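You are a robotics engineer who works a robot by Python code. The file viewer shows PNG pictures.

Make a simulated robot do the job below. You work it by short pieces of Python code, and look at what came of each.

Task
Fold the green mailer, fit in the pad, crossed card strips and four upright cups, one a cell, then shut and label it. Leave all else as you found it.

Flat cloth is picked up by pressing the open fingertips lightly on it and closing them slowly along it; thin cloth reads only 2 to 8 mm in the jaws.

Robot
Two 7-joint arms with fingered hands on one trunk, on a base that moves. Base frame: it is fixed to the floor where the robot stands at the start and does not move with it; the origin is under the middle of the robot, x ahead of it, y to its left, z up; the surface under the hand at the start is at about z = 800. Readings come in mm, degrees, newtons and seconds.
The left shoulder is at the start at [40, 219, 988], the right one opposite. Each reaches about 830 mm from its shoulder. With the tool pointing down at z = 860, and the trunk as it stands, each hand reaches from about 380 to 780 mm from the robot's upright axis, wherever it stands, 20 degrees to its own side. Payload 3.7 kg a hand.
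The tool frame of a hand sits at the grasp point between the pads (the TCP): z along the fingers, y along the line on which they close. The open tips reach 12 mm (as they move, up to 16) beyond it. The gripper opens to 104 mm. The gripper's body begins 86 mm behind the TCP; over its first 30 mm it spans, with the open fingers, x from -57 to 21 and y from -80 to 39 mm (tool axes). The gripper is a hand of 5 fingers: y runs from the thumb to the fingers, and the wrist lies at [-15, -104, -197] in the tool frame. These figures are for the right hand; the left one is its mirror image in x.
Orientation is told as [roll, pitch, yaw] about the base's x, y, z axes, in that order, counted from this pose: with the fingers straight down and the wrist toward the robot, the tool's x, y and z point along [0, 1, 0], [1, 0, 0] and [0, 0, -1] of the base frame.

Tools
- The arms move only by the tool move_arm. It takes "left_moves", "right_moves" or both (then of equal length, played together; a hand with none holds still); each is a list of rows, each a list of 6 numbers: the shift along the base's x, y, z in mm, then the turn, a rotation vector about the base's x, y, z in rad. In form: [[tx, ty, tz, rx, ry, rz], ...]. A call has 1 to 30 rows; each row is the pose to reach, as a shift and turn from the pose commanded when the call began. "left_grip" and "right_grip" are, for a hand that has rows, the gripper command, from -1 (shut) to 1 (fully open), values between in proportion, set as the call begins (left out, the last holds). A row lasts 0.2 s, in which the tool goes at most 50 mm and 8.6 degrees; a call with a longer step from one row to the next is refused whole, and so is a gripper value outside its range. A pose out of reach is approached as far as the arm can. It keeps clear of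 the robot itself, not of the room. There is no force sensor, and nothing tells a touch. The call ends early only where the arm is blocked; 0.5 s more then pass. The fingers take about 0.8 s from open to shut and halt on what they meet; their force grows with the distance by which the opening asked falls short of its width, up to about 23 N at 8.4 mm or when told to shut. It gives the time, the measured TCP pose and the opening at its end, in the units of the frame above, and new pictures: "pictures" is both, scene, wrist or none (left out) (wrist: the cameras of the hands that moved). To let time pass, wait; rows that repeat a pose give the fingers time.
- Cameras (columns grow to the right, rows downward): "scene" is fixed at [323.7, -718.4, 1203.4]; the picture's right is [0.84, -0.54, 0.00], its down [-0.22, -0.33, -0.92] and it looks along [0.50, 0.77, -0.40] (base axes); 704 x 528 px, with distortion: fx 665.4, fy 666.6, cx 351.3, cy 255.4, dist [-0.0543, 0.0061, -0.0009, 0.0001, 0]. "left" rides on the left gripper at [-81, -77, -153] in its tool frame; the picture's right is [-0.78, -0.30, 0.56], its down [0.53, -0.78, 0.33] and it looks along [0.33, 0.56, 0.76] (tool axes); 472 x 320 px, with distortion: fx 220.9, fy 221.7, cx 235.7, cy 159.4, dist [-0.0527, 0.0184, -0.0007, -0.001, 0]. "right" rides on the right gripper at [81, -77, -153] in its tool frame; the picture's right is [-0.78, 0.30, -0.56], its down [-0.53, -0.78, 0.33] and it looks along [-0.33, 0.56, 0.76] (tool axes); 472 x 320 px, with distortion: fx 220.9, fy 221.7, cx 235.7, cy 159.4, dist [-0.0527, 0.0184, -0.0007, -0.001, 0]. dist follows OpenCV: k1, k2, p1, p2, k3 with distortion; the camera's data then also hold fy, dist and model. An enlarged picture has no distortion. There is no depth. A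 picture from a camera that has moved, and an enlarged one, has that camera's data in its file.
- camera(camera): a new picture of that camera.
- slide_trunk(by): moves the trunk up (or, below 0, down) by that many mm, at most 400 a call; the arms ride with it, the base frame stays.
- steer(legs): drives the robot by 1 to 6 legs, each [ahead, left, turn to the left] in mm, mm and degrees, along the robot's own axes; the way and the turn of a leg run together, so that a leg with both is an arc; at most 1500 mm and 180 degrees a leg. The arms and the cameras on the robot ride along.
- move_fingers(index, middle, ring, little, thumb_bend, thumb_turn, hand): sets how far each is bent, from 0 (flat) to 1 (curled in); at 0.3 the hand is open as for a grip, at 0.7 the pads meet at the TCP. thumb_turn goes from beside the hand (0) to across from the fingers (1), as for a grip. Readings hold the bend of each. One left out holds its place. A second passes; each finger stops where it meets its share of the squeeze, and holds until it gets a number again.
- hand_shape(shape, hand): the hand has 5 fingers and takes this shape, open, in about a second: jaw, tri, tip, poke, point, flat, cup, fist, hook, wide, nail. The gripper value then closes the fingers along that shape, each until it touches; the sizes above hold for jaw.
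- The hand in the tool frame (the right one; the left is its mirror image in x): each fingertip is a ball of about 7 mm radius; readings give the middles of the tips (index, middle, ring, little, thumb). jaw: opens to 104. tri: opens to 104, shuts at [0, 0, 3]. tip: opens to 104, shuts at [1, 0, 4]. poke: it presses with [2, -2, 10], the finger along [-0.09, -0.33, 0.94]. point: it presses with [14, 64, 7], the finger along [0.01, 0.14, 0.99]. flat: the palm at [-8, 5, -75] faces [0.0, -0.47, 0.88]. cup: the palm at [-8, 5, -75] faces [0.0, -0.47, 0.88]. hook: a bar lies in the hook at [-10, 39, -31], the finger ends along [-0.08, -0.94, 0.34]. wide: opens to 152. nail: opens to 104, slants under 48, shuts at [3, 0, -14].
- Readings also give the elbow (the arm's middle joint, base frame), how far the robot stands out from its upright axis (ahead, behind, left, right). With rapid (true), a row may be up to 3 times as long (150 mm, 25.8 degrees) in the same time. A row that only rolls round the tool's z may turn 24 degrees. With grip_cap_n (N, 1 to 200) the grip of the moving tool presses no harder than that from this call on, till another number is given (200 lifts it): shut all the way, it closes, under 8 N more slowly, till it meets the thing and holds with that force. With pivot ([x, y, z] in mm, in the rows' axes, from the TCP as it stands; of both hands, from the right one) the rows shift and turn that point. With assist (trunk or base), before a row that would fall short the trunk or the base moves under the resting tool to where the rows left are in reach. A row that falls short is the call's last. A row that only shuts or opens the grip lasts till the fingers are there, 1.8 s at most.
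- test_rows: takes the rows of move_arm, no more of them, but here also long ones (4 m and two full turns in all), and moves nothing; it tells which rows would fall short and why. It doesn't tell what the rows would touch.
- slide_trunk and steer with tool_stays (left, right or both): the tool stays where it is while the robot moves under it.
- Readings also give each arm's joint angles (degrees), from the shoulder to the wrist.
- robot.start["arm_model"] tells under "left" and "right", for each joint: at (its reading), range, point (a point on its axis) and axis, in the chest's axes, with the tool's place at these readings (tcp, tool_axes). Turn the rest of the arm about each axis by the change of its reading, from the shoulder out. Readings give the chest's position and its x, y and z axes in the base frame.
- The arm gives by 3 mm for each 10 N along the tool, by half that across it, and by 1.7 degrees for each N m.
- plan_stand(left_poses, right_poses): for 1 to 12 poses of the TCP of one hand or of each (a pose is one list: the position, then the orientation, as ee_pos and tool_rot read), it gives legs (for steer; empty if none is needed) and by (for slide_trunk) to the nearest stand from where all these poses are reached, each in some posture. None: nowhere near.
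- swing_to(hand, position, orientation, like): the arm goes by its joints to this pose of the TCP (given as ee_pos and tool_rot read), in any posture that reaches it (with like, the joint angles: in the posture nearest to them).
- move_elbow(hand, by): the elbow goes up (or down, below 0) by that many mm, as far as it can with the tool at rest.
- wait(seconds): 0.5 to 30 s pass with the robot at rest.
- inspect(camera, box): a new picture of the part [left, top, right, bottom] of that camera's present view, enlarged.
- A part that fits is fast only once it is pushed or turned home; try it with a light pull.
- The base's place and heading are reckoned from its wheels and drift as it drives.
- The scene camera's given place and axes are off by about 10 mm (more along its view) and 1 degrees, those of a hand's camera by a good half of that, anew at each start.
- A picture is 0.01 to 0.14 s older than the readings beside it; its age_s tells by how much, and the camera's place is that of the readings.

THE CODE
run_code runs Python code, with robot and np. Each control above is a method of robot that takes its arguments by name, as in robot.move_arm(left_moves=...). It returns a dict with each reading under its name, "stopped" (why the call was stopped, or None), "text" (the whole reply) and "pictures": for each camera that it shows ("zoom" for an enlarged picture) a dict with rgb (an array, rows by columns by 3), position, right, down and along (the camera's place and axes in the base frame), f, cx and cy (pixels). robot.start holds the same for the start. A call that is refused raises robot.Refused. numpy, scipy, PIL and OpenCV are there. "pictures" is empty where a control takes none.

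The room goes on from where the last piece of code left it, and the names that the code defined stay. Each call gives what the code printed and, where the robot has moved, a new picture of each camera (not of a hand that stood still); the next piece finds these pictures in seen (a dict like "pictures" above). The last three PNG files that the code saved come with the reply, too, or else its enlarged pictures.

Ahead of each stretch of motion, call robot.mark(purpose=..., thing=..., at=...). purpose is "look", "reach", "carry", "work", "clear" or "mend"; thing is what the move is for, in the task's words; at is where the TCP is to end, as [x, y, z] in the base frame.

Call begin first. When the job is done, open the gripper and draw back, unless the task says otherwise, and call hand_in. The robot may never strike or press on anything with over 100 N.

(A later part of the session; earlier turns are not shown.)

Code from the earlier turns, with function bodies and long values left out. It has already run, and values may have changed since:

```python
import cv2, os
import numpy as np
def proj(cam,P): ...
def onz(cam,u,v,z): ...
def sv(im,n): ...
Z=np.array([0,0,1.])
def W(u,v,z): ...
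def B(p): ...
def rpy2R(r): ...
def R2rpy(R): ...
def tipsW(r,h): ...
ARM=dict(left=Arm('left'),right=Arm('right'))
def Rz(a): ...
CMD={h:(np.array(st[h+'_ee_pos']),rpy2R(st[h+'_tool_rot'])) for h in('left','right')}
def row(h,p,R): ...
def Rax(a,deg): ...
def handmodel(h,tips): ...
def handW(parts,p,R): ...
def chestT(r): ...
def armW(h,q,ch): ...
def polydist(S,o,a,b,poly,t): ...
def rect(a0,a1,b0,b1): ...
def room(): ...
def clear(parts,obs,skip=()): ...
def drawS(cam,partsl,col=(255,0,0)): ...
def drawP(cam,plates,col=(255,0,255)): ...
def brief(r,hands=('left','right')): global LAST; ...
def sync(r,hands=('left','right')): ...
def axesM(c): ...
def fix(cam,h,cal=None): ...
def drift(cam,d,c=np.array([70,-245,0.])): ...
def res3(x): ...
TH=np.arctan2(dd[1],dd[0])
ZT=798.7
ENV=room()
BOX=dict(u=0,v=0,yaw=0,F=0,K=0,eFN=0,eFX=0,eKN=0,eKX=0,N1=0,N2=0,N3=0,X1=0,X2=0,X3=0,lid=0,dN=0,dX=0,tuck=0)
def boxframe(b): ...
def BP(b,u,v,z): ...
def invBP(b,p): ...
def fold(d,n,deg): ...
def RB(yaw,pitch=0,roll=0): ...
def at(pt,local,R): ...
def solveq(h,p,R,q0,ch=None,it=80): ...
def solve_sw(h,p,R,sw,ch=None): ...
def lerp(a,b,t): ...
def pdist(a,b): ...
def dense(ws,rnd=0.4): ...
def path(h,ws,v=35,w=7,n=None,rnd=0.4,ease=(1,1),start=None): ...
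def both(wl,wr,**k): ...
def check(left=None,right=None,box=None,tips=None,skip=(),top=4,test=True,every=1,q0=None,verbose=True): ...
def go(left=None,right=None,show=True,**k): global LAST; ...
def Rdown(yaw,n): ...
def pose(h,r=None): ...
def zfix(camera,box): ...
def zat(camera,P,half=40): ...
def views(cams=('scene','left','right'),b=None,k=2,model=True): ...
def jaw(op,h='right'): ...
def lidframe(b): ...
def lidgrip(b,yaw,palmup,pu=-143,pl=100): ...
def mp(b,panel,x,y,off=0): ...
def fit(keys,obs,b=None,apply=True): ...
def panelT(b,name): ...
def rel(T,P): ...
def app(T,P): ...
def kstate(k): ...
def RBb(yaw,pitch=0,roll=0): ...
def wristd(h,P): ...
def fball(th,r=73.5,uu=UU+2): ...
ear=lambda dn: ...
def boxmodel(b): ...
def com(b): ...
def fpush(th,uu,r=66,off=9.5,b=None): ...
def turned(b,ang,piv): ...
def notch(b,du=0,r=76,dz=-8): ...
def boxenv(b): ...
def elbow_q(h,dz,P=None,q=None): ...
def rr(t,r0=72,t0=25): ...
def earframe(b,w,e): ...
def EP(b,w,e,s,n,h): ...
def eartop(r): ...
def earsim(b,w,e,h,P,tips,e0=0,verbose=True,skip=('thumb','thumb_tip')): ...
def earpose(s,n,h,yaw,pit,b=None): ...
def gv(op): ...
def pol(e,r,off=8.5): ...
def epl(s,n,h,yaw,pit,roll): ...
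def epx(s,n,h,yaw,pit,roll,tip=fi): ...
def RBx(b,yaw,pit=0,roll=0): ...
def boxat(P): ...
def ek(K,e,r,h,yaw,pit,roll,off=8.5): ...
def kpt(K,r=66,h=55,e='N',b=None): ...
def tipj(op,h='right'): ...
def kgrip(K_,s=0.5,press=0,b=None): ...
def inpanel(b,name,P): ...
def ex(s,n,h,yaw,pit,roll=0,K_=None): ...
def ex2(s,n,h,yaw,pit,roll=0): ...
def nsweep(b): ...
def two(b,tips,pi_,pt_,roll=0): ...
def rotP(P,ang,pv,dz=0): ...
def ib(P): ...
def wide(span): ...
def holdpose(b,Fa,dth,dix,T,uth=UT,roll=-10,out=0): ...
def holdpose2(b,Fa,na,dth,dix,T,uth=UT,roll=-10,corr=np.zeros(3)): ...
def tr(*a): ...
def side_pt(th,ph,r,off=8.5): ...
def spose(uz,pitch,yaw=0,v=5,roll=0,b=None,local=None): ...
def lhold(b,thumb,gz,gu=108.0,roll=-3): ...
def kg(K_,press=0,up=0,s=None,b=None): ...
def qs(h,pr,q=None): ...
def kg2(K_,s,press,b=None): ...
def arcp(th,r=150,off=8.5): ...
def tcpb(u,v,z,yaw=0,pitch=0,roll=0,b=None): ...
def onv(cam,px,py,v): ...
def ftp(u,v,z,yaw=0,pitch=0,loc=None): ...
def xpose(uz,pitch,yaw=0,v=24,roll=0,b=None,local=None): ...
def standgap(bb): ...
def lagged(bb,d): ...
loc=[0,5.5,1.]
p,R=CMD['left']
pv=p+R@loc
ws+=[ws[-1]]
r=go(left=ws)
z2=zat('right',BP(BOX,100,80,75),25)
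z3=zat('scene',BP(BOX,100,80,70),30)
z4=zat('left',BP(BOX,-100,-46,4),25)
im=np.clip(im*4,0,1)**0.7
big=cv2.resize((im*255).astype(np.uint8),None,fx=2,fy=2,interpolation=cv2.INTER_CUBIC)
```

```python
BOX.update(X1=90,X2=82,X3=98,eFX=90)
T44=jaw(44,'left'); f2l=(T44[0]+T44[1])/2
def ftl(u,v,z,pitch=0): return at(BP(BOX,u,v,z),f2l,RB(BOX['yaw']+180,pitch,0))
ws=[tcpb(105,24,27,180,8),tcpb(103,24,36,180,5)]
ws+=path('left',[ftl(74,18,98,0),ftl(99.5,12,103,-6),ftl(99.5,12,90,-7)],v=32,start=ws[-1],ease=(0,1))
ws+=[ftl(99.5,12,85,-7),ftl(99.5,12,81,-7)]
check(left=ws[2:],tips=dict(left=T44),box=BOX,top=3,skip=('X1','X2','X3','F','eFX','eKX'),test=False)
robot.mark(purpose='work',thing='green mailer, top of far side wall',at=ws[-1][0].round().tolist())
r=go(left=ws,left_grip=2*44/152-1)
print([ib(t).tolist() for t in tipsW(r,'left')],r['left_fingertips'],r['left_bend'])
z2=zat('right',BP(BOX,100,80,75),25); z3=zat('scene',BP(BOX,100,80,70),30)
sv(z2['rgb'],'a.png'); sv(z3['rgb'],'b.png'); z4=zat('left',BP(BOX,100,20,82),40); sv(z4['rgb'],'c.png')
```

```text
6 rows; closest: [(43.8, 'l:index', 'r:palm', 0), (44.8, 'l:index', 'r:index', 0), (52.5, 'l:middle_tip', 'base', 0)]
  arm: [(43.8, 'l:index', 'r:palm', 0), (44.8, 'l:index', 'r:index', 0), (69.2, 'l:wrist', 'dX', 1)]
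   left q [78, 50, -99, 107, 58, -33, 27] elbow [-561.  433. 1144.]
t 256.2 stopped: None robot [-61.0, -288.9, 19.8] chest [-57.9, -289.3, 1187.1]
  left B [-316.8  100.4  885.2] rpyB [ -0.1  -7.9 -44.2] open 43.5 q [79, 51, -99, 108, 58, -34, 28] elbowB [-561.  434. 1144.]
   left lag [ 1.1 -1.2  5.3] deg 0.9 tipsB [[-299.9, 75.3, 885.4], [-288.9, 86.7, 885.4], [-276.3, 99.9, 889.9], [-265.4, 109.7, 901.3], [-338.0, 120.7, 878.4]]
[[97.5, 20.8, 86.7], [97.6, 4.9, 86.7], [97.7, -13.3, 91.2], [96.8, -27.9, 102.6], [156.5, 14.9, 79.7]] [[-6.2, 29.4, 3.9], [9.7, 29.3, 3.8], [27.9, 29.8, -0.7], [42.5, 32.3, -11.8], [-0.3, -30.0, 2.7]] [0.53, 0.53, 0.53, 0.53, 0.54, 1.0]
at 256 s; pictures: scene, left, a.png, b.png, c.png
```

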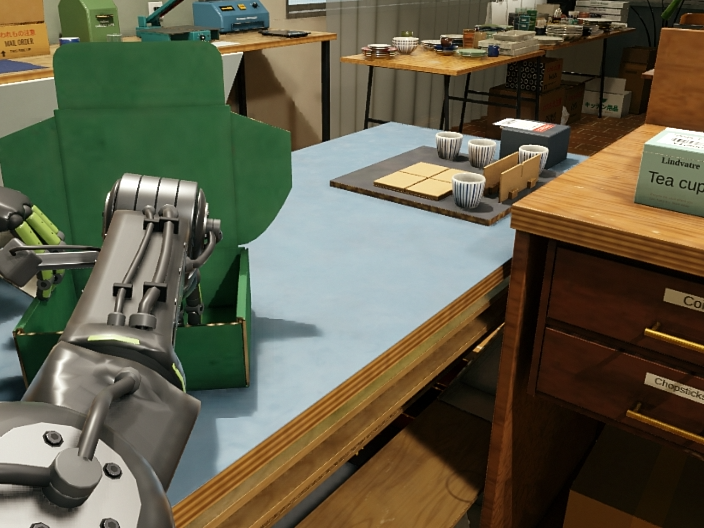

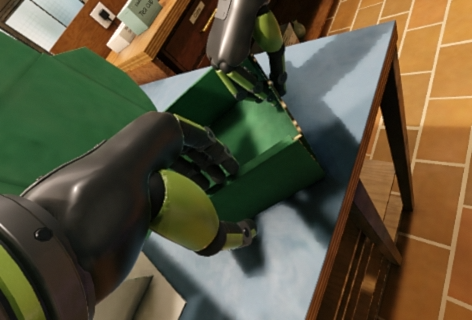

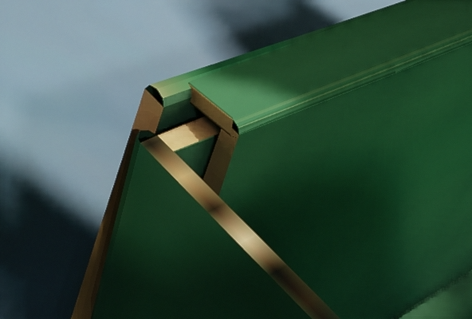

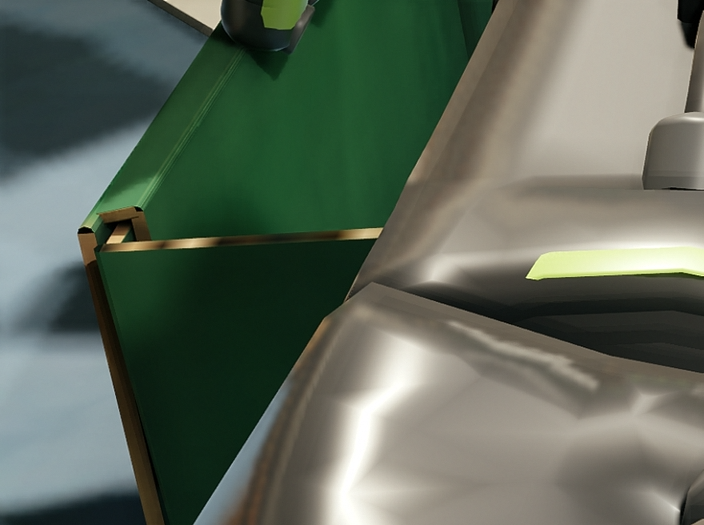

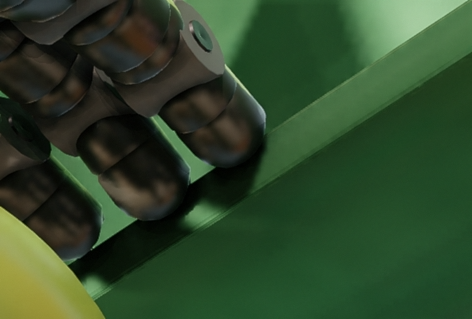

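```python
ws=[ftl(100.5,12,78,-7),ftl(101,12,75.5,-7)]
robot.mark(purpose='work',thing='green mailer, top of far side wall',at=ws[-1][0].round().tolist())
r=go(left=ws)
print([ib(t).tolist() for t in tipsW(r,'left')],r['left_fingertips'],r['left_bend'])
z2=zat('right',BP(BOX,100,80,75),25); z3=zat('scene',BP(BOX,100,80,70),30)
sv(z2['rgb'],'a.png'); sv(z3['rgb'],'b.png'); z4=zat('scene',BP(BOX,-100,80,70),30); sv(z4['rgb'],'c.png')
```

```text
t 257.1 stopped: None robot [-61.0, -288.9, 19.8] chest [-59.4, -290.8, 1188.7]
  left B [-316.    99.6  885. ] rpyB [  0.2  -8.7 -44.3] open 44.2 q [78, 51, -98, 108, 57, -33, 28] elbowB [-566.  436. 1138.]
   left lag [ 2.9 -3.1 10.6] deg 1.7 tipsB [[-298.8, 73.5, 885.5], [-287.7, 86.6, 886.8], [-275.5, 99.1, 890.3], [-264.8, 108.9, 901.7], [-337.1, 119.8, 877.8]]
[[95.5, 21.4, 86.8], [96.6, 4.2, 88.1], [96.6, -13.2, 91.6], [95.8, -27.7, 103.0], [155.3, 14.9, 79.1]] [[-6.7, 30.3, 4.1], [10.5, 29.3, 2.7], [27.9, 29.8, -0.7], [42.5, 32.3, -11.8], [-0.3, -30.0, 2.7]] [0.52, 0.54, 0.53, 0.53, 0.54, 1.0]
at 257 s; pictures: scene, a.png, b.png, c.png
```

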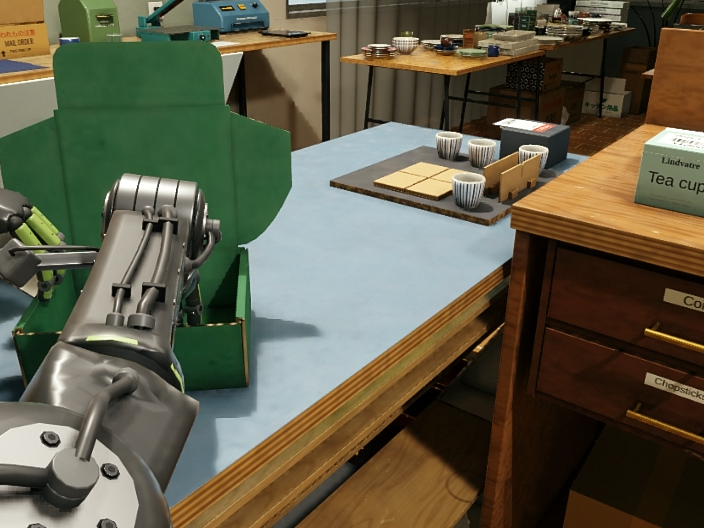

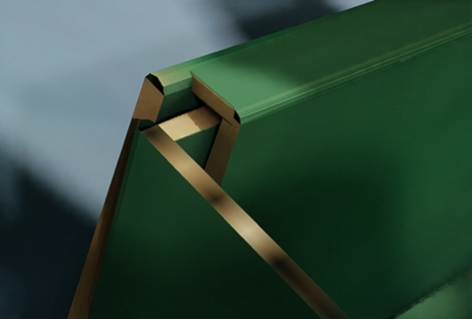

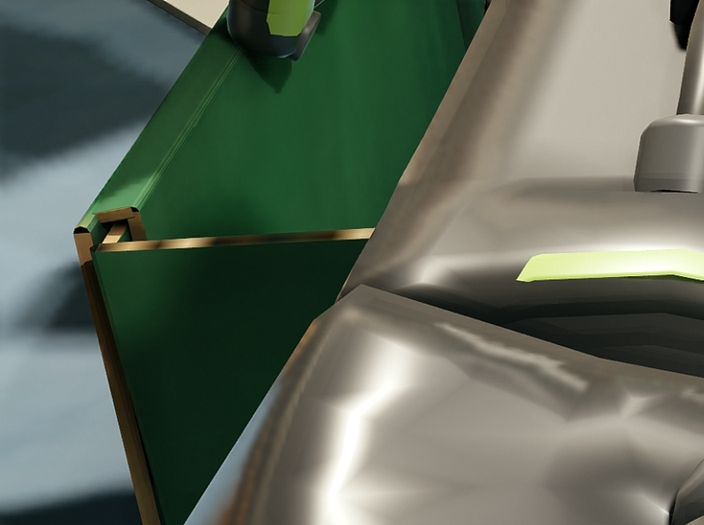

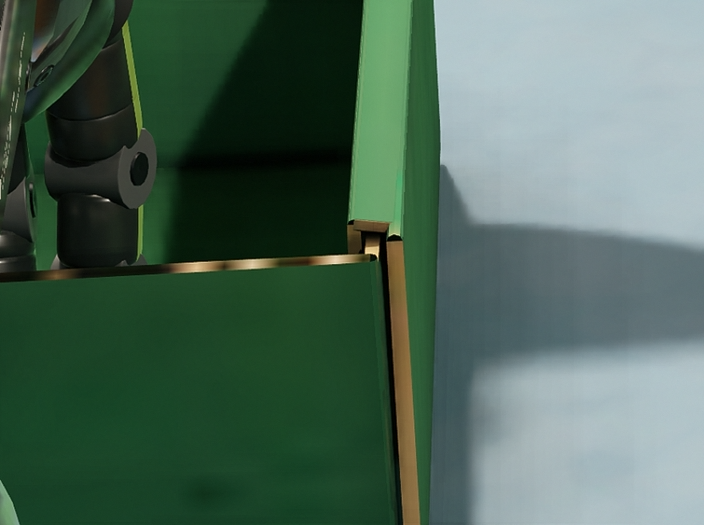

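```python
BOX.update(X1=90,X2=86,X3=94,N2=84,N3=96,eFX=90,eKX=90,F=89,K=85)
b=dict(BOX); g=rel(panelT(b,'base'),(np.array(LAST['right_ee_pos']),rpy2R(LAST['right_tool_rot'])))
def carry(u_,v_,yaw,lift,dp):
    bb=dict(b,u=u_,v=v_,yaw=yaw); p,R=app(panelT(bb,'base'),g); o_,a_,c_=boxframe(bb)
    return p+lift*Z,Rax(a_,-dp)@R
C=[carry(-216,-20,133,0,0),carry(-218,-80,122,6,3),carry(-215,-130,108,70,16),carry(-205,-160,100,115,18)]
print([R2rpy(Rz(-np.degrees(TH))@P[1]).round(0).tolist() for P in C],[B(P[0]).round().tolist() for P in C],[wristd('right',P).round() for P in C])
p,R=CMD['left']
Lt=(W(-330,250,1010),RB(8,-42,0))
pl=path('left',[(p+45*Z,R),(W(-350,190,985),RB(-25,-22,0)),Lt],v=36,w=7)
pr=[lerp(CMD['right'],carry(b['u'],b['v'],b['yaw'],0,0),0.5),carry(b['u'],b['v'],b['yaw'],0,0)]; pr+=path('right',C,v=30,w=5,start=pr[-1])
print(len(pl),len(pr))
check(left=pl+[pl[-1]]*(len(pr)-len(pl)),right=pr,top=4); qs('left',pl[::2])
for u_,v_,y_ in ((-216,-20,133),(-218,-80,122)): print(standgap(dict(b,u=u_,v=v_,yaw=y_)))
```

```text
[[-0.0, -4.0, 56.0], [-1.0, -7.0, 45.0], [-4.0, -20.0, 31.0], [-4.0, -22.0, 24.0]] [[-270.0, -90.0, 837.0], [-285.0, -138.0, 843.0], [-294.0, -170.0, 907.0], [-289.0, -189.0, 952.0]] [np.float64(480.0), np.float64(439.0), np.float64(366.0), np.float64(343.0)]
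12 13
13 rows; closest: [(23.3, 'r:thumb_tip', 'table', 0), (23.5, 'r:index_tip', 'table', 0), (26.6, 'r:middle_tip', 'table', 0), (28.1, 'r:thumb', 'table', 0)]
  arm: [(66.7, 'l:middle', 'stand', 11), (68.9, 'l:middle_tip', 'stand', 11), (68.9, 'l:ring', 'stand', 9)]
   left q [61, 72, -85, 138, -13, -74, 95] elbow [-669.  495. 1134.]
   right q [35, 49, -41, 119, 29, -57, 32] elbow [-635. -467. 1019.]
   ['every row is in reach']
[80, 51, -99, 108, 61, -34, 26] [130.2  14.5  92.7] 392.0 0
[81, 61, -95, 119, 52, -37, 37] [161.6  -0.9 145.3] 346.0 0
[77, 73, -89, 129, 35, -38, 54] [201.3 -22.7 176.9] 302.0 0
[69, 77, -84, 134, 15, -45, 73] [221.1 -43.2 193.3] 275.0 0
[63, 75, -82, 137, -1, -58, 86] [231.  -62.8 202.3] 261.0 0
[60, 72, -82, 138, -11, -71, 93] [239.3 -79.9 209.8] 259.0 0
(106.5, 'dX', 'stand')
(157.8, 'dX', 'stand')
at 257 s; pictures: scene
```

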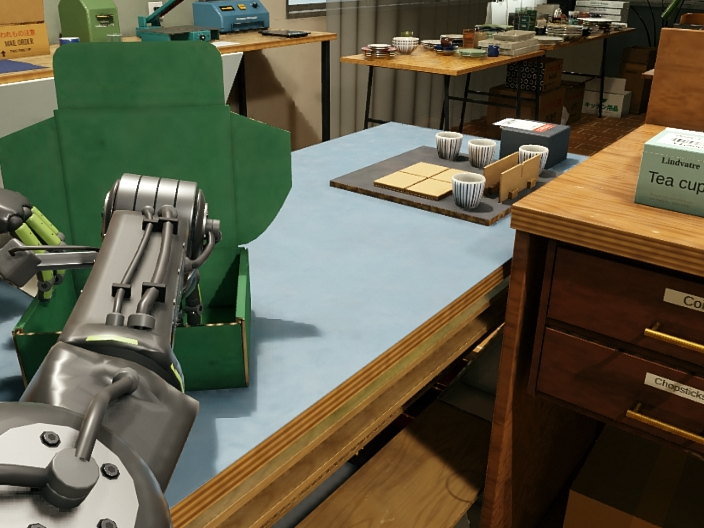

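```python
C=[carry(-216,-20,133,0,0),carry(-218,-80,122,8,4),carry(-215,-125,110,90,16),carry(-215,-140,103,200,18),carry(-215,-140,100,315,18)]
Lt=(W(-400,290,935),RB(5,-42,0))
pl=path('left',[(p+40*Z,R),(W(-375,205,950),RB(-22,-24,0)),Lt],v=36,w=7)
pr=[lerp(CMD['right'],carry(b['u'],b['v'],b['yaw'],0,0),0.5),carry(b['u'],b['v'],b['yaw'],0,0)]; pr+=path('right',C,v=38,w=5,start=pr[-1])
print(len(pl),len(pr),[wristd('right',P).round() for P in C],[wristd('left',P).round() for P in pl])
check(left=pl+[pl[-1]]*(len(pr)-len(pl)),right=pr,top=4)
```

```text
11 16 [np.float64(480.0), np.float64(437.0), np.float64(364.0), np.float64(326.0), np.float64(338.0)] [np.float64(392.0), np.float64(365.0), np.float64(335.0), np.float64(308.0), np.float64(286.0), np.float64(270.0), np.float64(260.0), np.float64(255.0), np.float64(254.0), np.float64(256.0), np.float64(257.0)]
16 rows; closest: [(23.3, 'r:thumb_tip', 'table', 0), (23.5, 'r:index_tip', 'table', 0), (26.6, 'r:middle_tip', 'table', 0), (28.1, 'r:thumb', 'table', 0)]
  arm: [(78.0, 'l:index', 'r:palm', 0), (79.2, 'l:index', 'r:index', 0), (111.0, 'l:palm', 'stand', 3)]
   left q [43, 84, -90, 138, -40, -67, 113] elbow [-737.  513. 1149.]
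   right q [67, 43, -38, 121, 51, -85, 33] elbow [-547. -444. 1110.]
   ['every row is in reach']
at 257 s; pictures: scene
```

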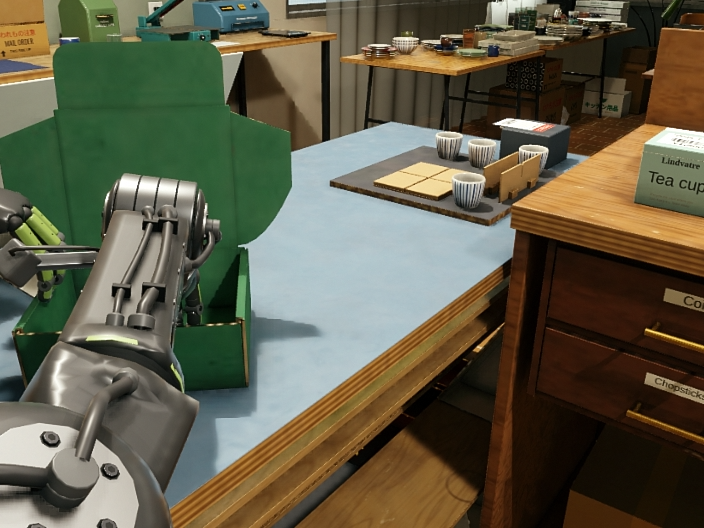

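```python
Lt=(W(-370,265,912),RB(5,-42,0))
pl=path('left',[(p+40*Z,R),(W(-362,200,935),RB(-22,-24,0)),Lt],n=11)
pr=[lerp(CMD['right'],carry(b['u'],b['v'],b['yaw'],0,0),0.4),lerp(CMD['right'],carry(b['u'],b['v'],b['yaw'],0,0),0.8),carry(b['u'],b['v'],b['yaw'],0,0)]; pr+=path('right',C[:3],start=pr[-1],n=8)
print([round(pdist(x,y)[1],1) for x,y in zip(pl,pl[1:])],[round(pdist(x,y)[0]) for x,y in zip(pr,pr[1:])])
robot.mark(purpose='carry',thing='green mailer',at=pr[-1][0].round().tolist())
r=go(left=pl,right=pr); print(r['right_fingertips'])
bb=dict(b,u=-215,v=-125,yaw=110,z=ZT+91.5)
VW=views(b=bb)
```

```text
[np.float64(4.5), np.float64(6.9), np.float64(6.9), np.float64(6.9), np.float64(6.9), np.float64(6.9), np.float64(6.9), np.float64(6.9), np.float64(5.2), np.float64(2.4)] [3, 2, 14, 27, 26, 23, 25, 27, 21, 10]
t 259.7 stopped: None robot [-61.0, -288.9, 19.8] chest [-57.1, -288.6, 1188.4]
  left B [-369.4  264.4  913.3] rpyB [ -0.6 -42.    5.7] open 43.1 q [37, 74, -82, 133, -38, -69, 108] elbowB [-707.  501. 1105.]
  right B [-292.7 -166.2  926.3] rpyB [ -3.9 -19.7  33.3] open 0.0 q [36, 48, -44, 116, 38, -50, 21] elbowB [-634. -466. 1020.]
   left lag [ 0.6 -0.6  1.3] deg 0.5 tipsB [[-345.3, 261.3, 929.4], [-346.8, 277.4, 929.6], [-349.9, 293.7, 932.7], [-357.3, 308.4, 943.4], [-389.8, 262.0, 891.2]]
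   right lag [-0.2  1.9 -0.8] deg 0.2 tipsB [[-291.3, -157.4, 922.6], [-284.2, -173.5, 925.1], [-278.5, -189.2, 927.2], [-274.1, -203.3, 941.5], [-299.7, -169.9, 920.0]]
[[7.0, 4.4, 5.0], [-10.6, 2.5, 2.9], [-27.0, -0.4, 0.7], [-42.2, 0.6, -13.1], [1.0, -9.5, 3.2]]
at 260 s; pictures: scene, right, left, a.png, b.png, c.png
```

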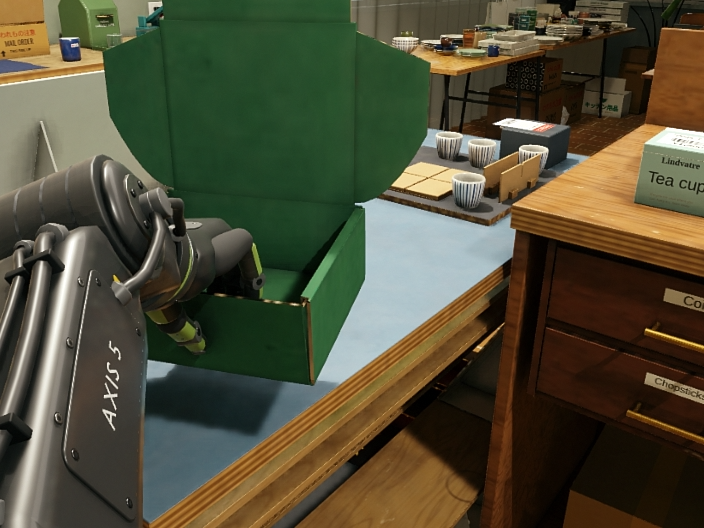

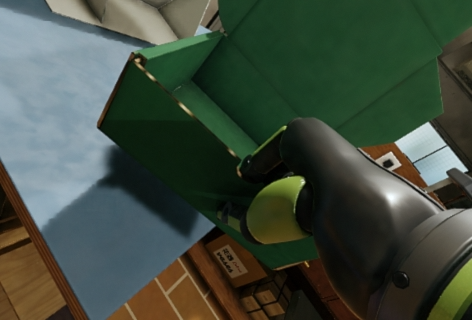

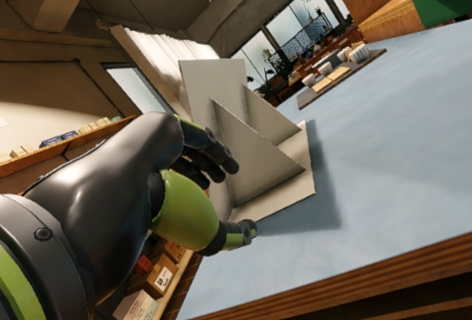

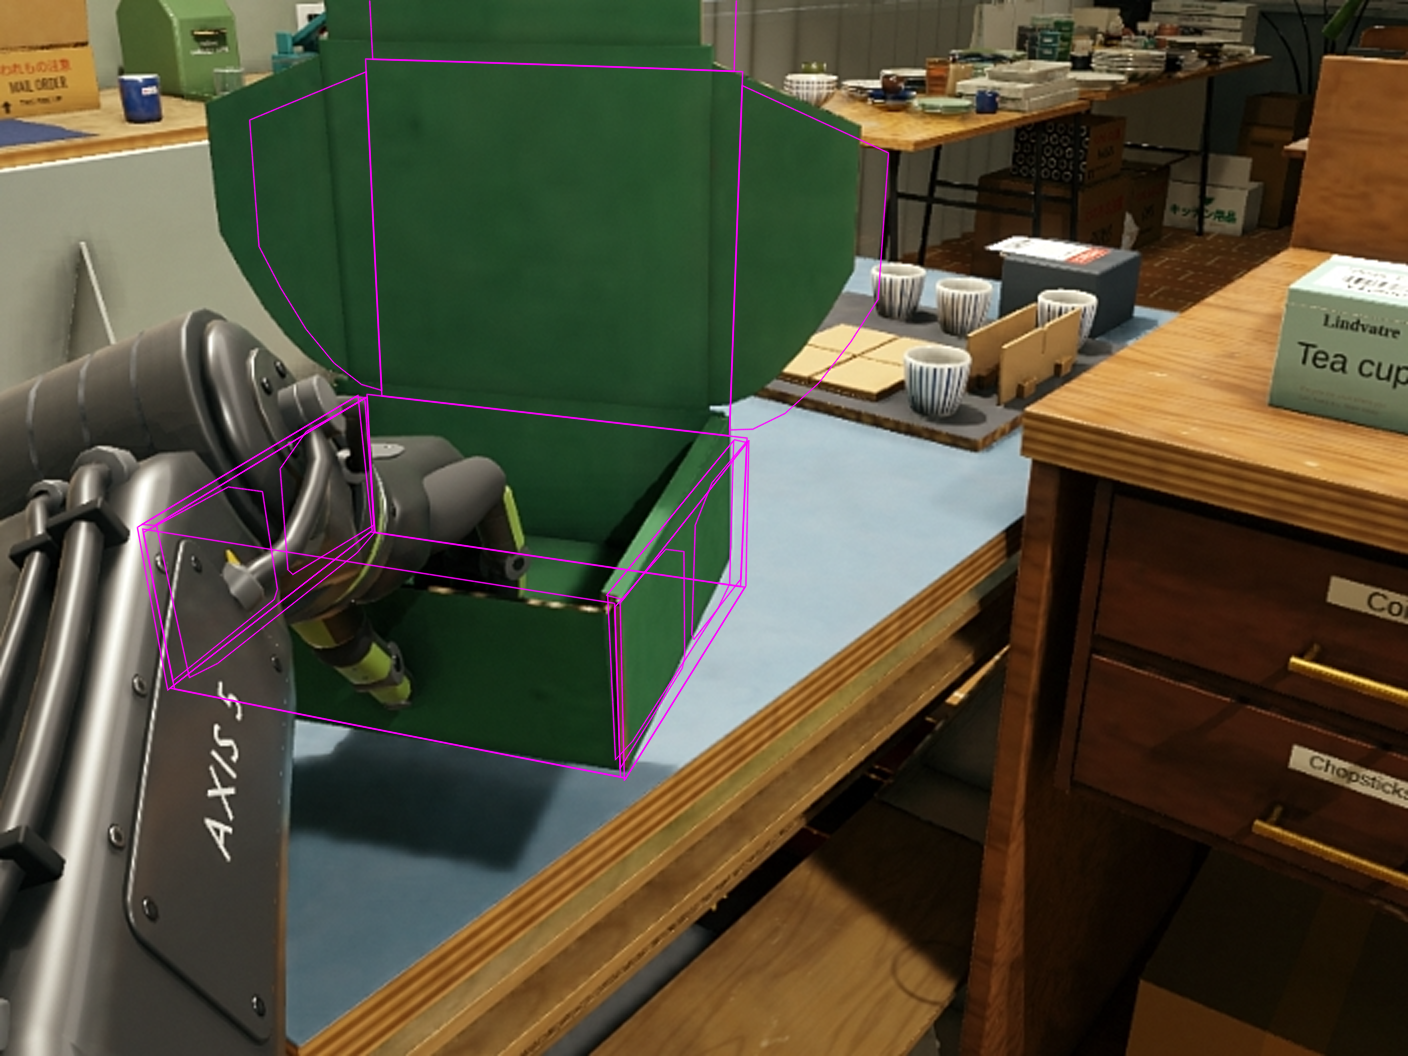

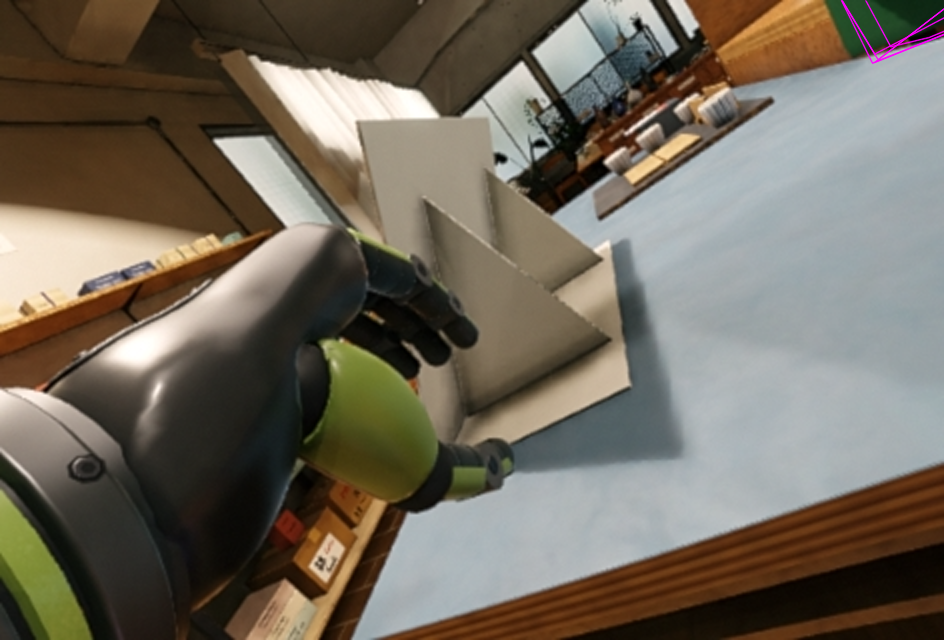

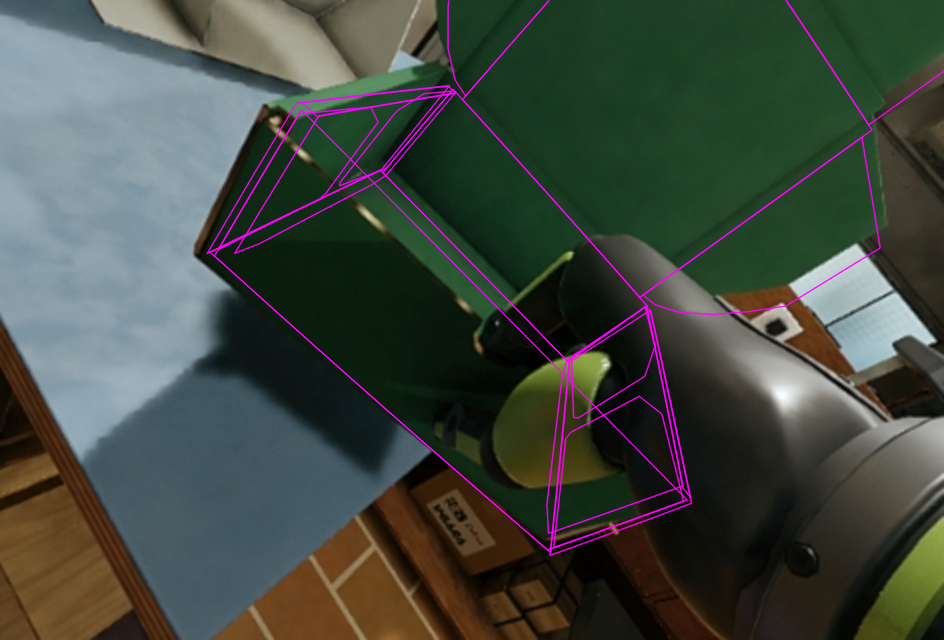

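```python
L=VW['left']; S=VW['scene']
def k2(cam,px,py,z): return B(onz(cam,(px-0.5)/2,(py-0.5)/2,z)).round()
for z_ in (0,100,200): print('shelf',z_,k2(L,385,502,z_),k2(L,330,638,z_))
for z_ in (800,900,1000): print('bench edge',z_,k2(S,0,148,z_),k2(S,672,67,z_))
for z_ in (700,750,800): print('dish table',z_,k2(S,682,115,z_),k2(S,912,141,z_),k2(S,1267,58,z_))
for z_ in (0,): print('floor',k2(S,1150,245,z_),k2(S,1200,236,z_),k2(S,1283,225,z_))
print('cab top',k2(S,1025,410,895),k2(S,1293,250,895))
z1=zfix('left',[60,230,220,320]); sv(z1['rgb'],'a.png'); z2=zfix('left',[230,0,400,115]); sv(z2['rgb'],'b.png')
```

```text
shelf 0 [1192. 2107.    0.] [ 401. 1987.    0.]
shelf 100 [1015. 1908.  100.] [ 306. 1800.  100.]
shelf 200 [ 839. 1709.  200.] [ 211. 1614.  200.]
bench edge 800 [ 662. 2142.  800.] [2662. 2055.  800.]
bench edge 900 [ 349. 1469.  900.] [1847. 1404.  900.]
bench edge 1000 [  35.  796. 1000.] [1032.  753. 1000.]
dish table 700 [2439. 1842.  700.] [2430. 1104.  700.] [5563. 1124.  700.]
dish table 750 [2135. 1603.  750.] [2128.  939.  750.] [4947.  957.  750.]
dish table 800 [1832. 1364.  800.] [1825.  774.  800.] [4330.  790.  800.]
floor [4821. 1273.    0.] [5134. 1168.    0.] [5613.  955.    0.]
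cab top [ 226. -199.  895.] [ 860. -207.  895.]
at 260 s; pictures: a.png, b.png
```

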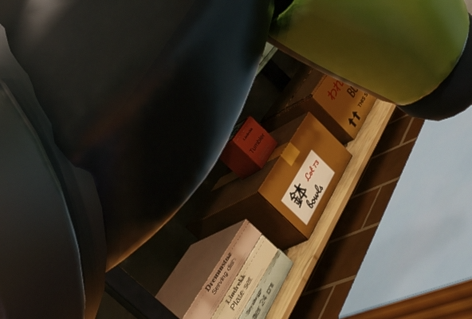

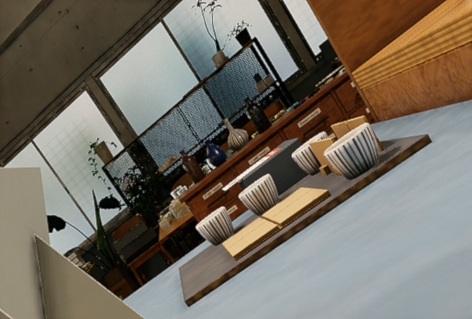

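```python
import inspect as _i
print(ENV)
r=robot.camera(camera='scene')
from PIL import Image
Image.fromarray(r['pictures']['scene']['rgb']).save('s.png')
r2=robot.camera(camera='right'); Image.fromarray(r2['pictures']['right']['rgb']).resize((944,640)).save('r.png')
r3=robot.camera(camera='left'); Image.fromarray(r3['pictures']['left']['rgb']).resize((944,640)).save('l.png')
print(r3['text'])
```

```text
{'table': (array([701.26231546,  -2.14030024, 780.7       ]), array([0.94297403, 0.33286629, 0.        ]), array([-0.33286629,  0.94297403,  0.        ]), [(-377, -188), (905, -188), (905, 460), (-377, 460)], 18), 'stand': (array([558.4626755 , 402.39556075, 798.7       ]), array([0.94297403, 0.33286629, 0.        ]), array([ 0.1720483 , -0.48739414,  0.85606445]), [(-235, 0), (186, 0), (186, np.float64(309.5561338432821)), (-235, np.float64(309.5561338432821))], 3), 'standfoot': (array([701.26231546,  -2.14030024, 800.2       ]), array([0.94297403, 0.33286629, 0.        ]), array([-0.33286629,  0.94297403,  0.        ]), [(-235, 226), (186, 226), (186, 432), (-235, 432)], 1.5), 'gusN': (array([557.93026215, -52.73597687, 798.7       ]), array([-0.33286629,  0.94297403,  0.        ]), array([0., 0., 1.]), [(243, 0), (429, 0), (310, 197)], 2), 'gusF': (array([794.61674492,  30.81346283, 798.7       ]), array([-0.33286629,  0.94297403,  0.        ]), array([0., 0., 1.]), [(238, 0), (426, 0), (305, 197)], 2), 'cab': (array([701.26231546,  -2.14030024, 450.        ]), array([0.94297403, 0.33286629, 0.        ]), array([-0.33286629,  0.94297403,  0.        ]), [(222, -1500), (900, -1500), (900, -192), (222, -192)], 447), 'tea': (array([701.26231546,  -2.14030024, 950.        ]), array([0.94297403, 0.33286629, 0.        ]), array([-0.33286629,  0.94297403,  0.        ]), [(325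, -480), (460, -480), (460, -325), (325, -325)], 55)}
taken
at 260 s; pictures: s.png, r.png, l.png
```

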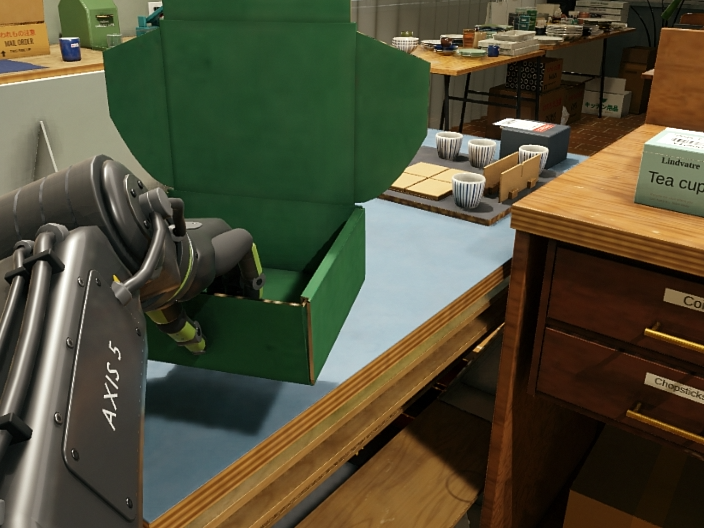

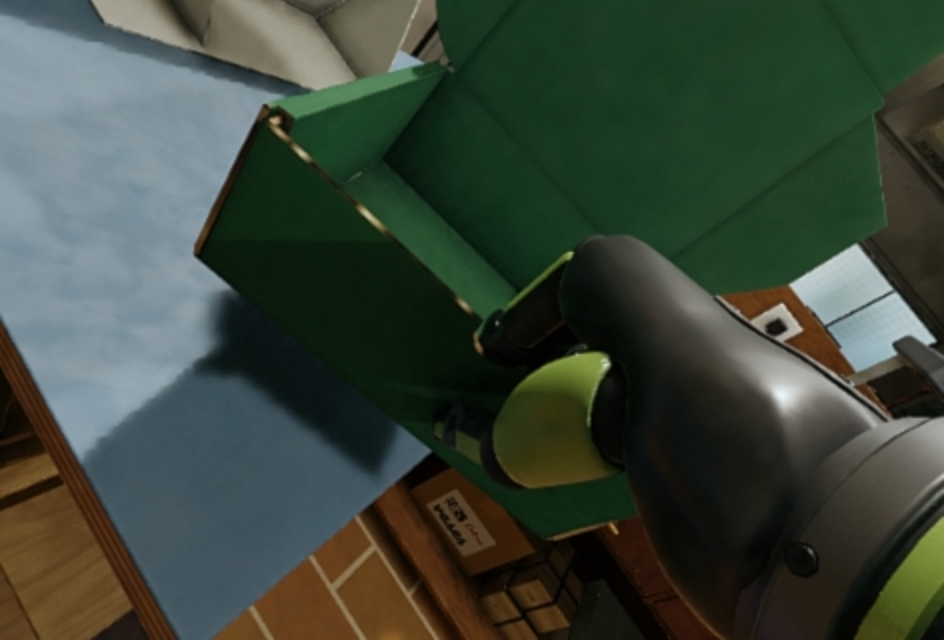

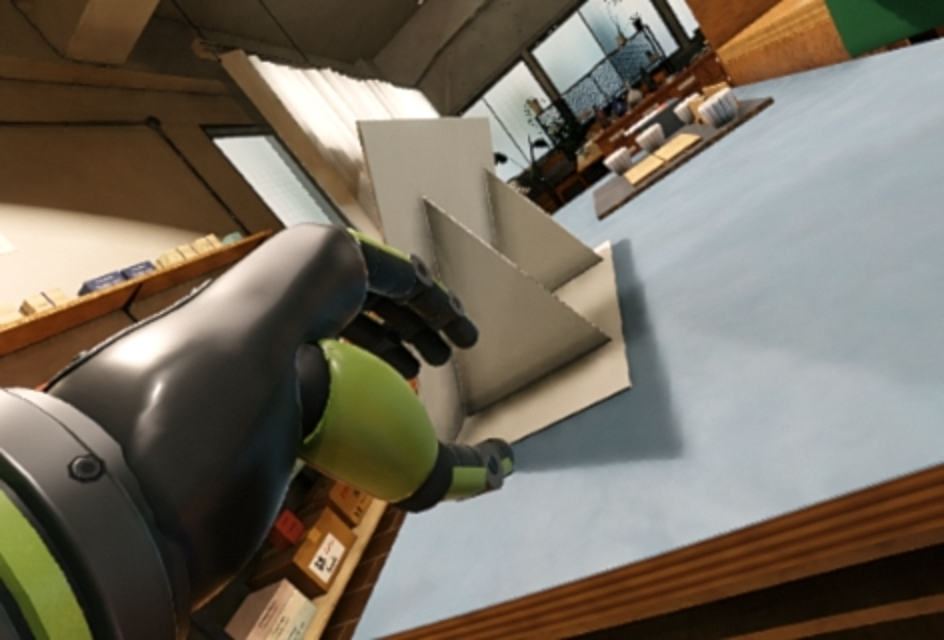

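```python
print({k:v for k,v in LAST.items() if k not in('pictures','text')})
print(LAST['text'])
pr=path('right',[C[3],C[4]])
wl,q=check(right=pr)
for c in C: print(B(c[0]).round(1), R2rpy(Rz(-np.degrees(TH))@c[1]).round(1))
ch=chestT(LAST)
for h in ARM:
    a=armW(h,q[h],ch)
    for k,v in a.items(): print(h,k,B(v[[0,-1],:3]).round(0).tolist(),v[0,3])
print(b); print(g)
```

```text
{'stopped': None, 'clock': 259.7, 'left_ee_pos': [264.9, 124.2, 913.3], 'left_tool_rot': [-0.6, -42.0, 25.1], 'left_opening': 43.1, 'left_shape': 'wide', 'left_bend': [0.53, 0.53, 0.53, 0.53, 0.54, 1.0], 'left_fingertips': [[-5.4, 28.4, 4.0], [10.8, 28.6, 3.7], [27.2, 29.6, 0.2], [42.5, 32.3, -11.8], [-0.3, -30.0, 2.7]], 'left_joint angles': [37.0, 73.9, -82.5, 132.8, -38.0, -68.6, 108.4], 'left_elbow': [-131.8, 235.1, 1105.1], 'right_ee_pos': [480.6, -256.3, 926.3], 'right_tool_rot': [-3.9, -19.7, 52.7], 'right_opening': 0.0, 'right_shape': 'jaw', 'right_bend': [0.69, 0.71, 0.72, 0.72, 0.7, 1.0], 'right_fingertips': [[7.0, 4.4, 5.0], [-10.6, 2.5, 2.9], [-27.0, -0.4, 0.7], [-42.2, 0.6, -13.1], [1.0, -9.5, 3.2]], 'right_joint angles': [36.3, 48.4, -44.2, 115.6, 38.2, -50.5, 21.3], 'right_elbow': [258.9, -652.3, 1019.8], "left joints allow a turn about the tool's z of": [60.0, -120.0], "right joints allow a turn about the tool's z of": [110.0, -200.0], 'trunk travel left (down, up)': [-428.0, 44.0], 'robot x, y, heading': [-61.0, -288.9, 19.8], 'stands out': [559.0, 326.0, 585.0, 525.0], 'chest position': [-57.1, -288.6, 1188.4], 'chest axes': [[0.9432, 0.3322, -0.0014], [-0.3322, 0.9432, -0.0004], [0.0012, 0.0008, 1.0]]}
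clock: 259.7
left_ee_pos: [264.9, 124.2, 913.3]
left_tool_rot: [-0.6, -42.0, 25.1]
left_opening: 43.1
left_shape: wide
left_bend: [0.53, 0.53, 0.53, 0.53, 0.54, 1.0]
left_fingertips: [[-5.4, 28.4, 4.0], [10.8, 28.6, 3.7], [27.2, 29.6, 0.2], [42.5, 32.3, -11.8], [-0.3, -30.0, 2.7]]
left_joint angles: [37.0, 73.9, -82.5, 132.8, -38.0, -68.6, 108.4]
left_elbow: [-131.8, 235.1, 1105.1]
right_ee_pos: [480.6, -256.3, 926.3]
right_tool_rot: [-3.9, -19.7, 52.7]
right_opening: 0.0
right_shape: jaw
right_bend: [0.69, 0.71, 0.72, 0.72, 0.7, 1.0]
right_fingertips: [[7.0, 4.4, 5.0], [-10.6, 2.5, 2.9], [-27.0, -0.4, 0.7], [-42.2, 0.6, -13.1], [1.0, -9.5, 3.2]]
right_joint angles: [36.3, 48.4, -44.2, 115.6, 38.2, -50.5, 21.3]
right_elbow: [258.9, -652.3, 1019.8]
left joints allow a turn about the tool's z of: [60.0, -120.0]
right joints allow a turn about the tool's z of: [110.0, -200.0]
trunk travel left (down, up): [-428.0, 44.0]
robot x, y, heading: [-61.0, -288.9, 19.8]
stands out: [559.0, 326.0, 585.0, 525.0]
chest position: [-57.1, -288.6, 1188.4]
chest axes: [[0.9432, 0.3322, -0.0014], [-0.3322, 0.9432, -0.0004], [0.0012, 0.0008, 1.0]]
8 rows; closest: [(131.6, 'r:thumb_tip', 'table', 0), (134.8, 'r:index_tip', 'table', 0), (134.9, 'r:thumb', 'table', 0), (137.3, 'r:middle_tip', 'table', 0)]
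  arm: [(220.6, 'r:wrist', 'table', 0), (298.1, 'l:cam', 'r:cam', 0), (318.3, 'l:upper', 'r:upper', 0)]
   right q [66, 42, -36, 121, 51, -86, 32] elbow [-545. -442. 1107.]
   ['every row is in reach']
[-270.4  -90.   837.1] [-0.2 -4.3 55.6]
[-284.8 -138.3  845.1] [-1.1 -8.2 44.7]
[-292.5 -168.1  927.1] [ -3.9 -19.9  33.4]
[-297.1 -173.4 1037.1] [ -4.4 -21.8  26.5]
[-298.8 -169.  1152.1] [ -4.4 -21.8  23.5]
left upper [[-772.0, 202.0, 1189.0], [-705.0, 501.0, 1105.0]] 60.0
left fore [[-705.0, 501.0, 1105.0], [-581.0, 261.0, 990.0]] 52.0
right upper [[-772.0, -237.0, 1189.0], [-545.0, -442.0, 1107.0]] 60.0
right fore [[-545.0, -442.0, 1107.0], [-455.0, -237.0, 1297.0]] 52.0
{'u': -215.5010476832753, 'v': 22.202629651697602, 'yaw': 135.76038705373074, 'F': 89, 'K': 85, 'eFN': 90, 'eFX': 90, 'eKN': 90, 'eKX': 90, 'N1': 90, 'N2': 84, 'N3': 96, 'X1': 90, 'X2': 86, 'X3': 94, 'lid': 0.4398457562588301, 'dN': 4.638474834238975, 'dX': 0, 'tuck': 0.9383951072645352, 'tilt': 0, 'tilt2': 0}
(array([-14.05055521,  87.54158969,  36.9       ]), array([[ 0.97598018,  0.21747438,  0.01294525],
       [ 0.21783151, -0.97318194, -0.07393474],
       [-0.00348083,  0.07497873, -0.99717906]]))
at 260 s; pictures: scene
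```

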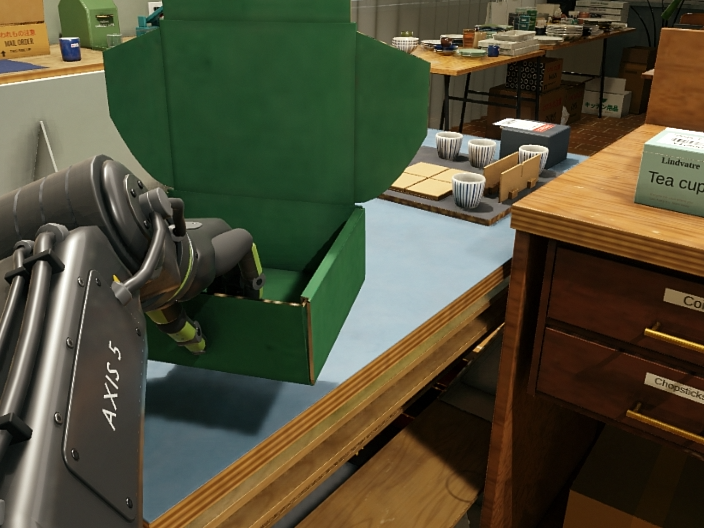

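```python
for cand in [(-350,150,1000,6,-55),(-330,190,980,0,-60),(-340,200,960,0,-70),(-300,200,1000,0,-60)]:
    pl=path('left',[(W(*cand[:3]),RB(cand[3],cand[4]))],n=len(pr))
    wl,q=check(left=pl,right=pr,test=False)
    print(wristd('left',pl[-1]))
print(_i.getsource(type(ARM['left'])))
```

```text
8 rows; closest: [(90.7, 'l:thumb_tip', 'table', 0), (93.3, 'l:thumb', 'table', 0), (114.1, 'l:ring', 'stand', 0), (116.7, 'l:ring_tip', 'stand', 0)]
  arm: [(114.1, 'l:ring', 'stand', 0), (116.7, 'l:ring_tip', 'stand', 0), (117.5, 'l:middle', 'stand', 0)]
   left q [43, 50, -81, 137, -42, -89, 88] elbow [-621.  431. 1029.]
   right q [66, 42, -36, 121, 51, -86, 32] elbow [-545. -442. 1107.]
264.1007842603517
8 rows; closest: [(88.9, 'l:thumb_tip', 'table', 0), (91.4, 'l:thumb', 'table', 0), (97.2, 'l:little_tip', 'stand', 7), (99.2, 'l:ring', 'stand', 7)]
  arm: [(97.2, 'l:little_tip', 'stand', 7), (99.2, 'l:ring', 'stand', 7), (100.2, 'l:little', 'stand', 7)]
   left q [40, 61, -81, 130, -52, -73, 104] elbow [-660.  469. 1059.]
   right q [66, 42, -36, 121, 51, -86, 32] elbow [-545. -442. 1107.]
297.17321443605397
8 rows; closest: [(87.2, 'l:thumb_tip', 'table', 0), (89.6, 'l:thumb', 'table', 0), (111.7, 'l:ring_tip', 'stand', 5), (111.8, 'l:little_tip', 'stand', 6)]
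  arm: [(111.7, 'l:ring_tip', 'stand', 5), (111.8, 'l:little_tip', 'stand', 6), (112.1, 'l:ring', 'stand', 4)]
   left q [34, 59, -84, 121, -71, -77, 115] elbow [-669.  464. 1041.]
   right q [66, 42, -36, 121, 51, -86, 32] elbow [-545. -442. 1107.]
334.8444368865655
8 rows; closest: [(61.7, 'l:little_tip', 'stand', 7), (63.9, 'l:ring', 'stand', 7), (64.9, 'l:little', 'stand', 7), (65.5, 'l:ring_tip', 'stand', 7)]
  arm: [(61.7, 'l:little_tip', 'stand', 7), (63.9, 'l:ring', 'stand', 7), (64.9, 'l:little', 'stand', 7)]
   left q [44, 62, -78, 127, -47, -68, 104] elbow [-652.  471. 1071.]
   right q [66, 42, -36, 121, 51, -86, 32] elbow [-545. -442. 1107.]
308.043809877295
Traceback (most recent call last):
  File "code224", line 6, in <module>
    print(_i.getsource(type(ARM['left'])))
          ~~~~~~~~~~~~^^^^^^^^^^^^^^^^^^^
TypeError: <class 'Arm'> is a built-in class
at 260 s; pictures: none, as the robot has not moved
```

```python
pl=path('left',[(W(-345,150,975),RB(0,-68))],n=len(pr))
wl,q=check(left=pl,right=pr)
robot.mark(purpose='carry',thing='green mailer',at=[float(x) for x in C[4][0]])
r=go(left=pl,right=pr)
print(r['stands out'])
```

```text
8 rows; closest: [(88.4, 'l:thumb_tip', 'table', 0), (90.9, 'l:thumb', 'table', 0), (114.5, 'l:ring', 'stand', 0), (116.9, 'l:ring_tip', 'stand', 0)]
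  arm: [(114.5, 'l:ring', 'stand', 0), (116.9, 'l:ring_tip', 'stand', 0), (118.1, 'l:middle', 'stand', 0)]
   left q [36, 52, -85, 126, -66, -80, 104] elbow [-646.  439. 1020.]
   right q [66, 42, -36, 121, 51, -86, 32] elbow [-545. -442. 1107.]
   ['every row is in reach']
t 262.4 stopped: None robot [-61.0, -288.9, 19.8] chest [-56.9, -288.9, 1192.1]
  left B [-345.3  149.8  976.1] rpyB [ -0.4 -67.7   0.4] open 43.1 q [36, 52, -85, 125, -66, -80, 104] elbowB [-646.  435. 1023.]
  right B [-297.4 -170.1 1153.4] rpyB [ -4.4 -21.9  23.7] open 0.0 q [66, 42, -36, 121, 50, -86, 32] elbowB [-546. -442. 1108.]
   left lag [-0.3 -0.2  1.1] deg 0.3 tipsB [[-330.8, 144.5, 1000.9], [-331.0, 160.7, 1001.1], [-333.9, 177.1, 1003.3], [-343.9, 192.4, 1010.3], [-354.2, 149.4, 947.3]]
   right lag [ 1.3 -1.   1.3] deg 0.1 tipsB [[-294.4, -161.5, 1149.9], [-290.3, -178.7, 1152.4], [-287.5, -194.6, 1156.5], [-286.0, -209.9, 1168.7], [-304.0, -173.3, 1148.0]]
[552.0, 323.0, 522.0, 500.0]
at 262 s; pictures: scene, right, left
```

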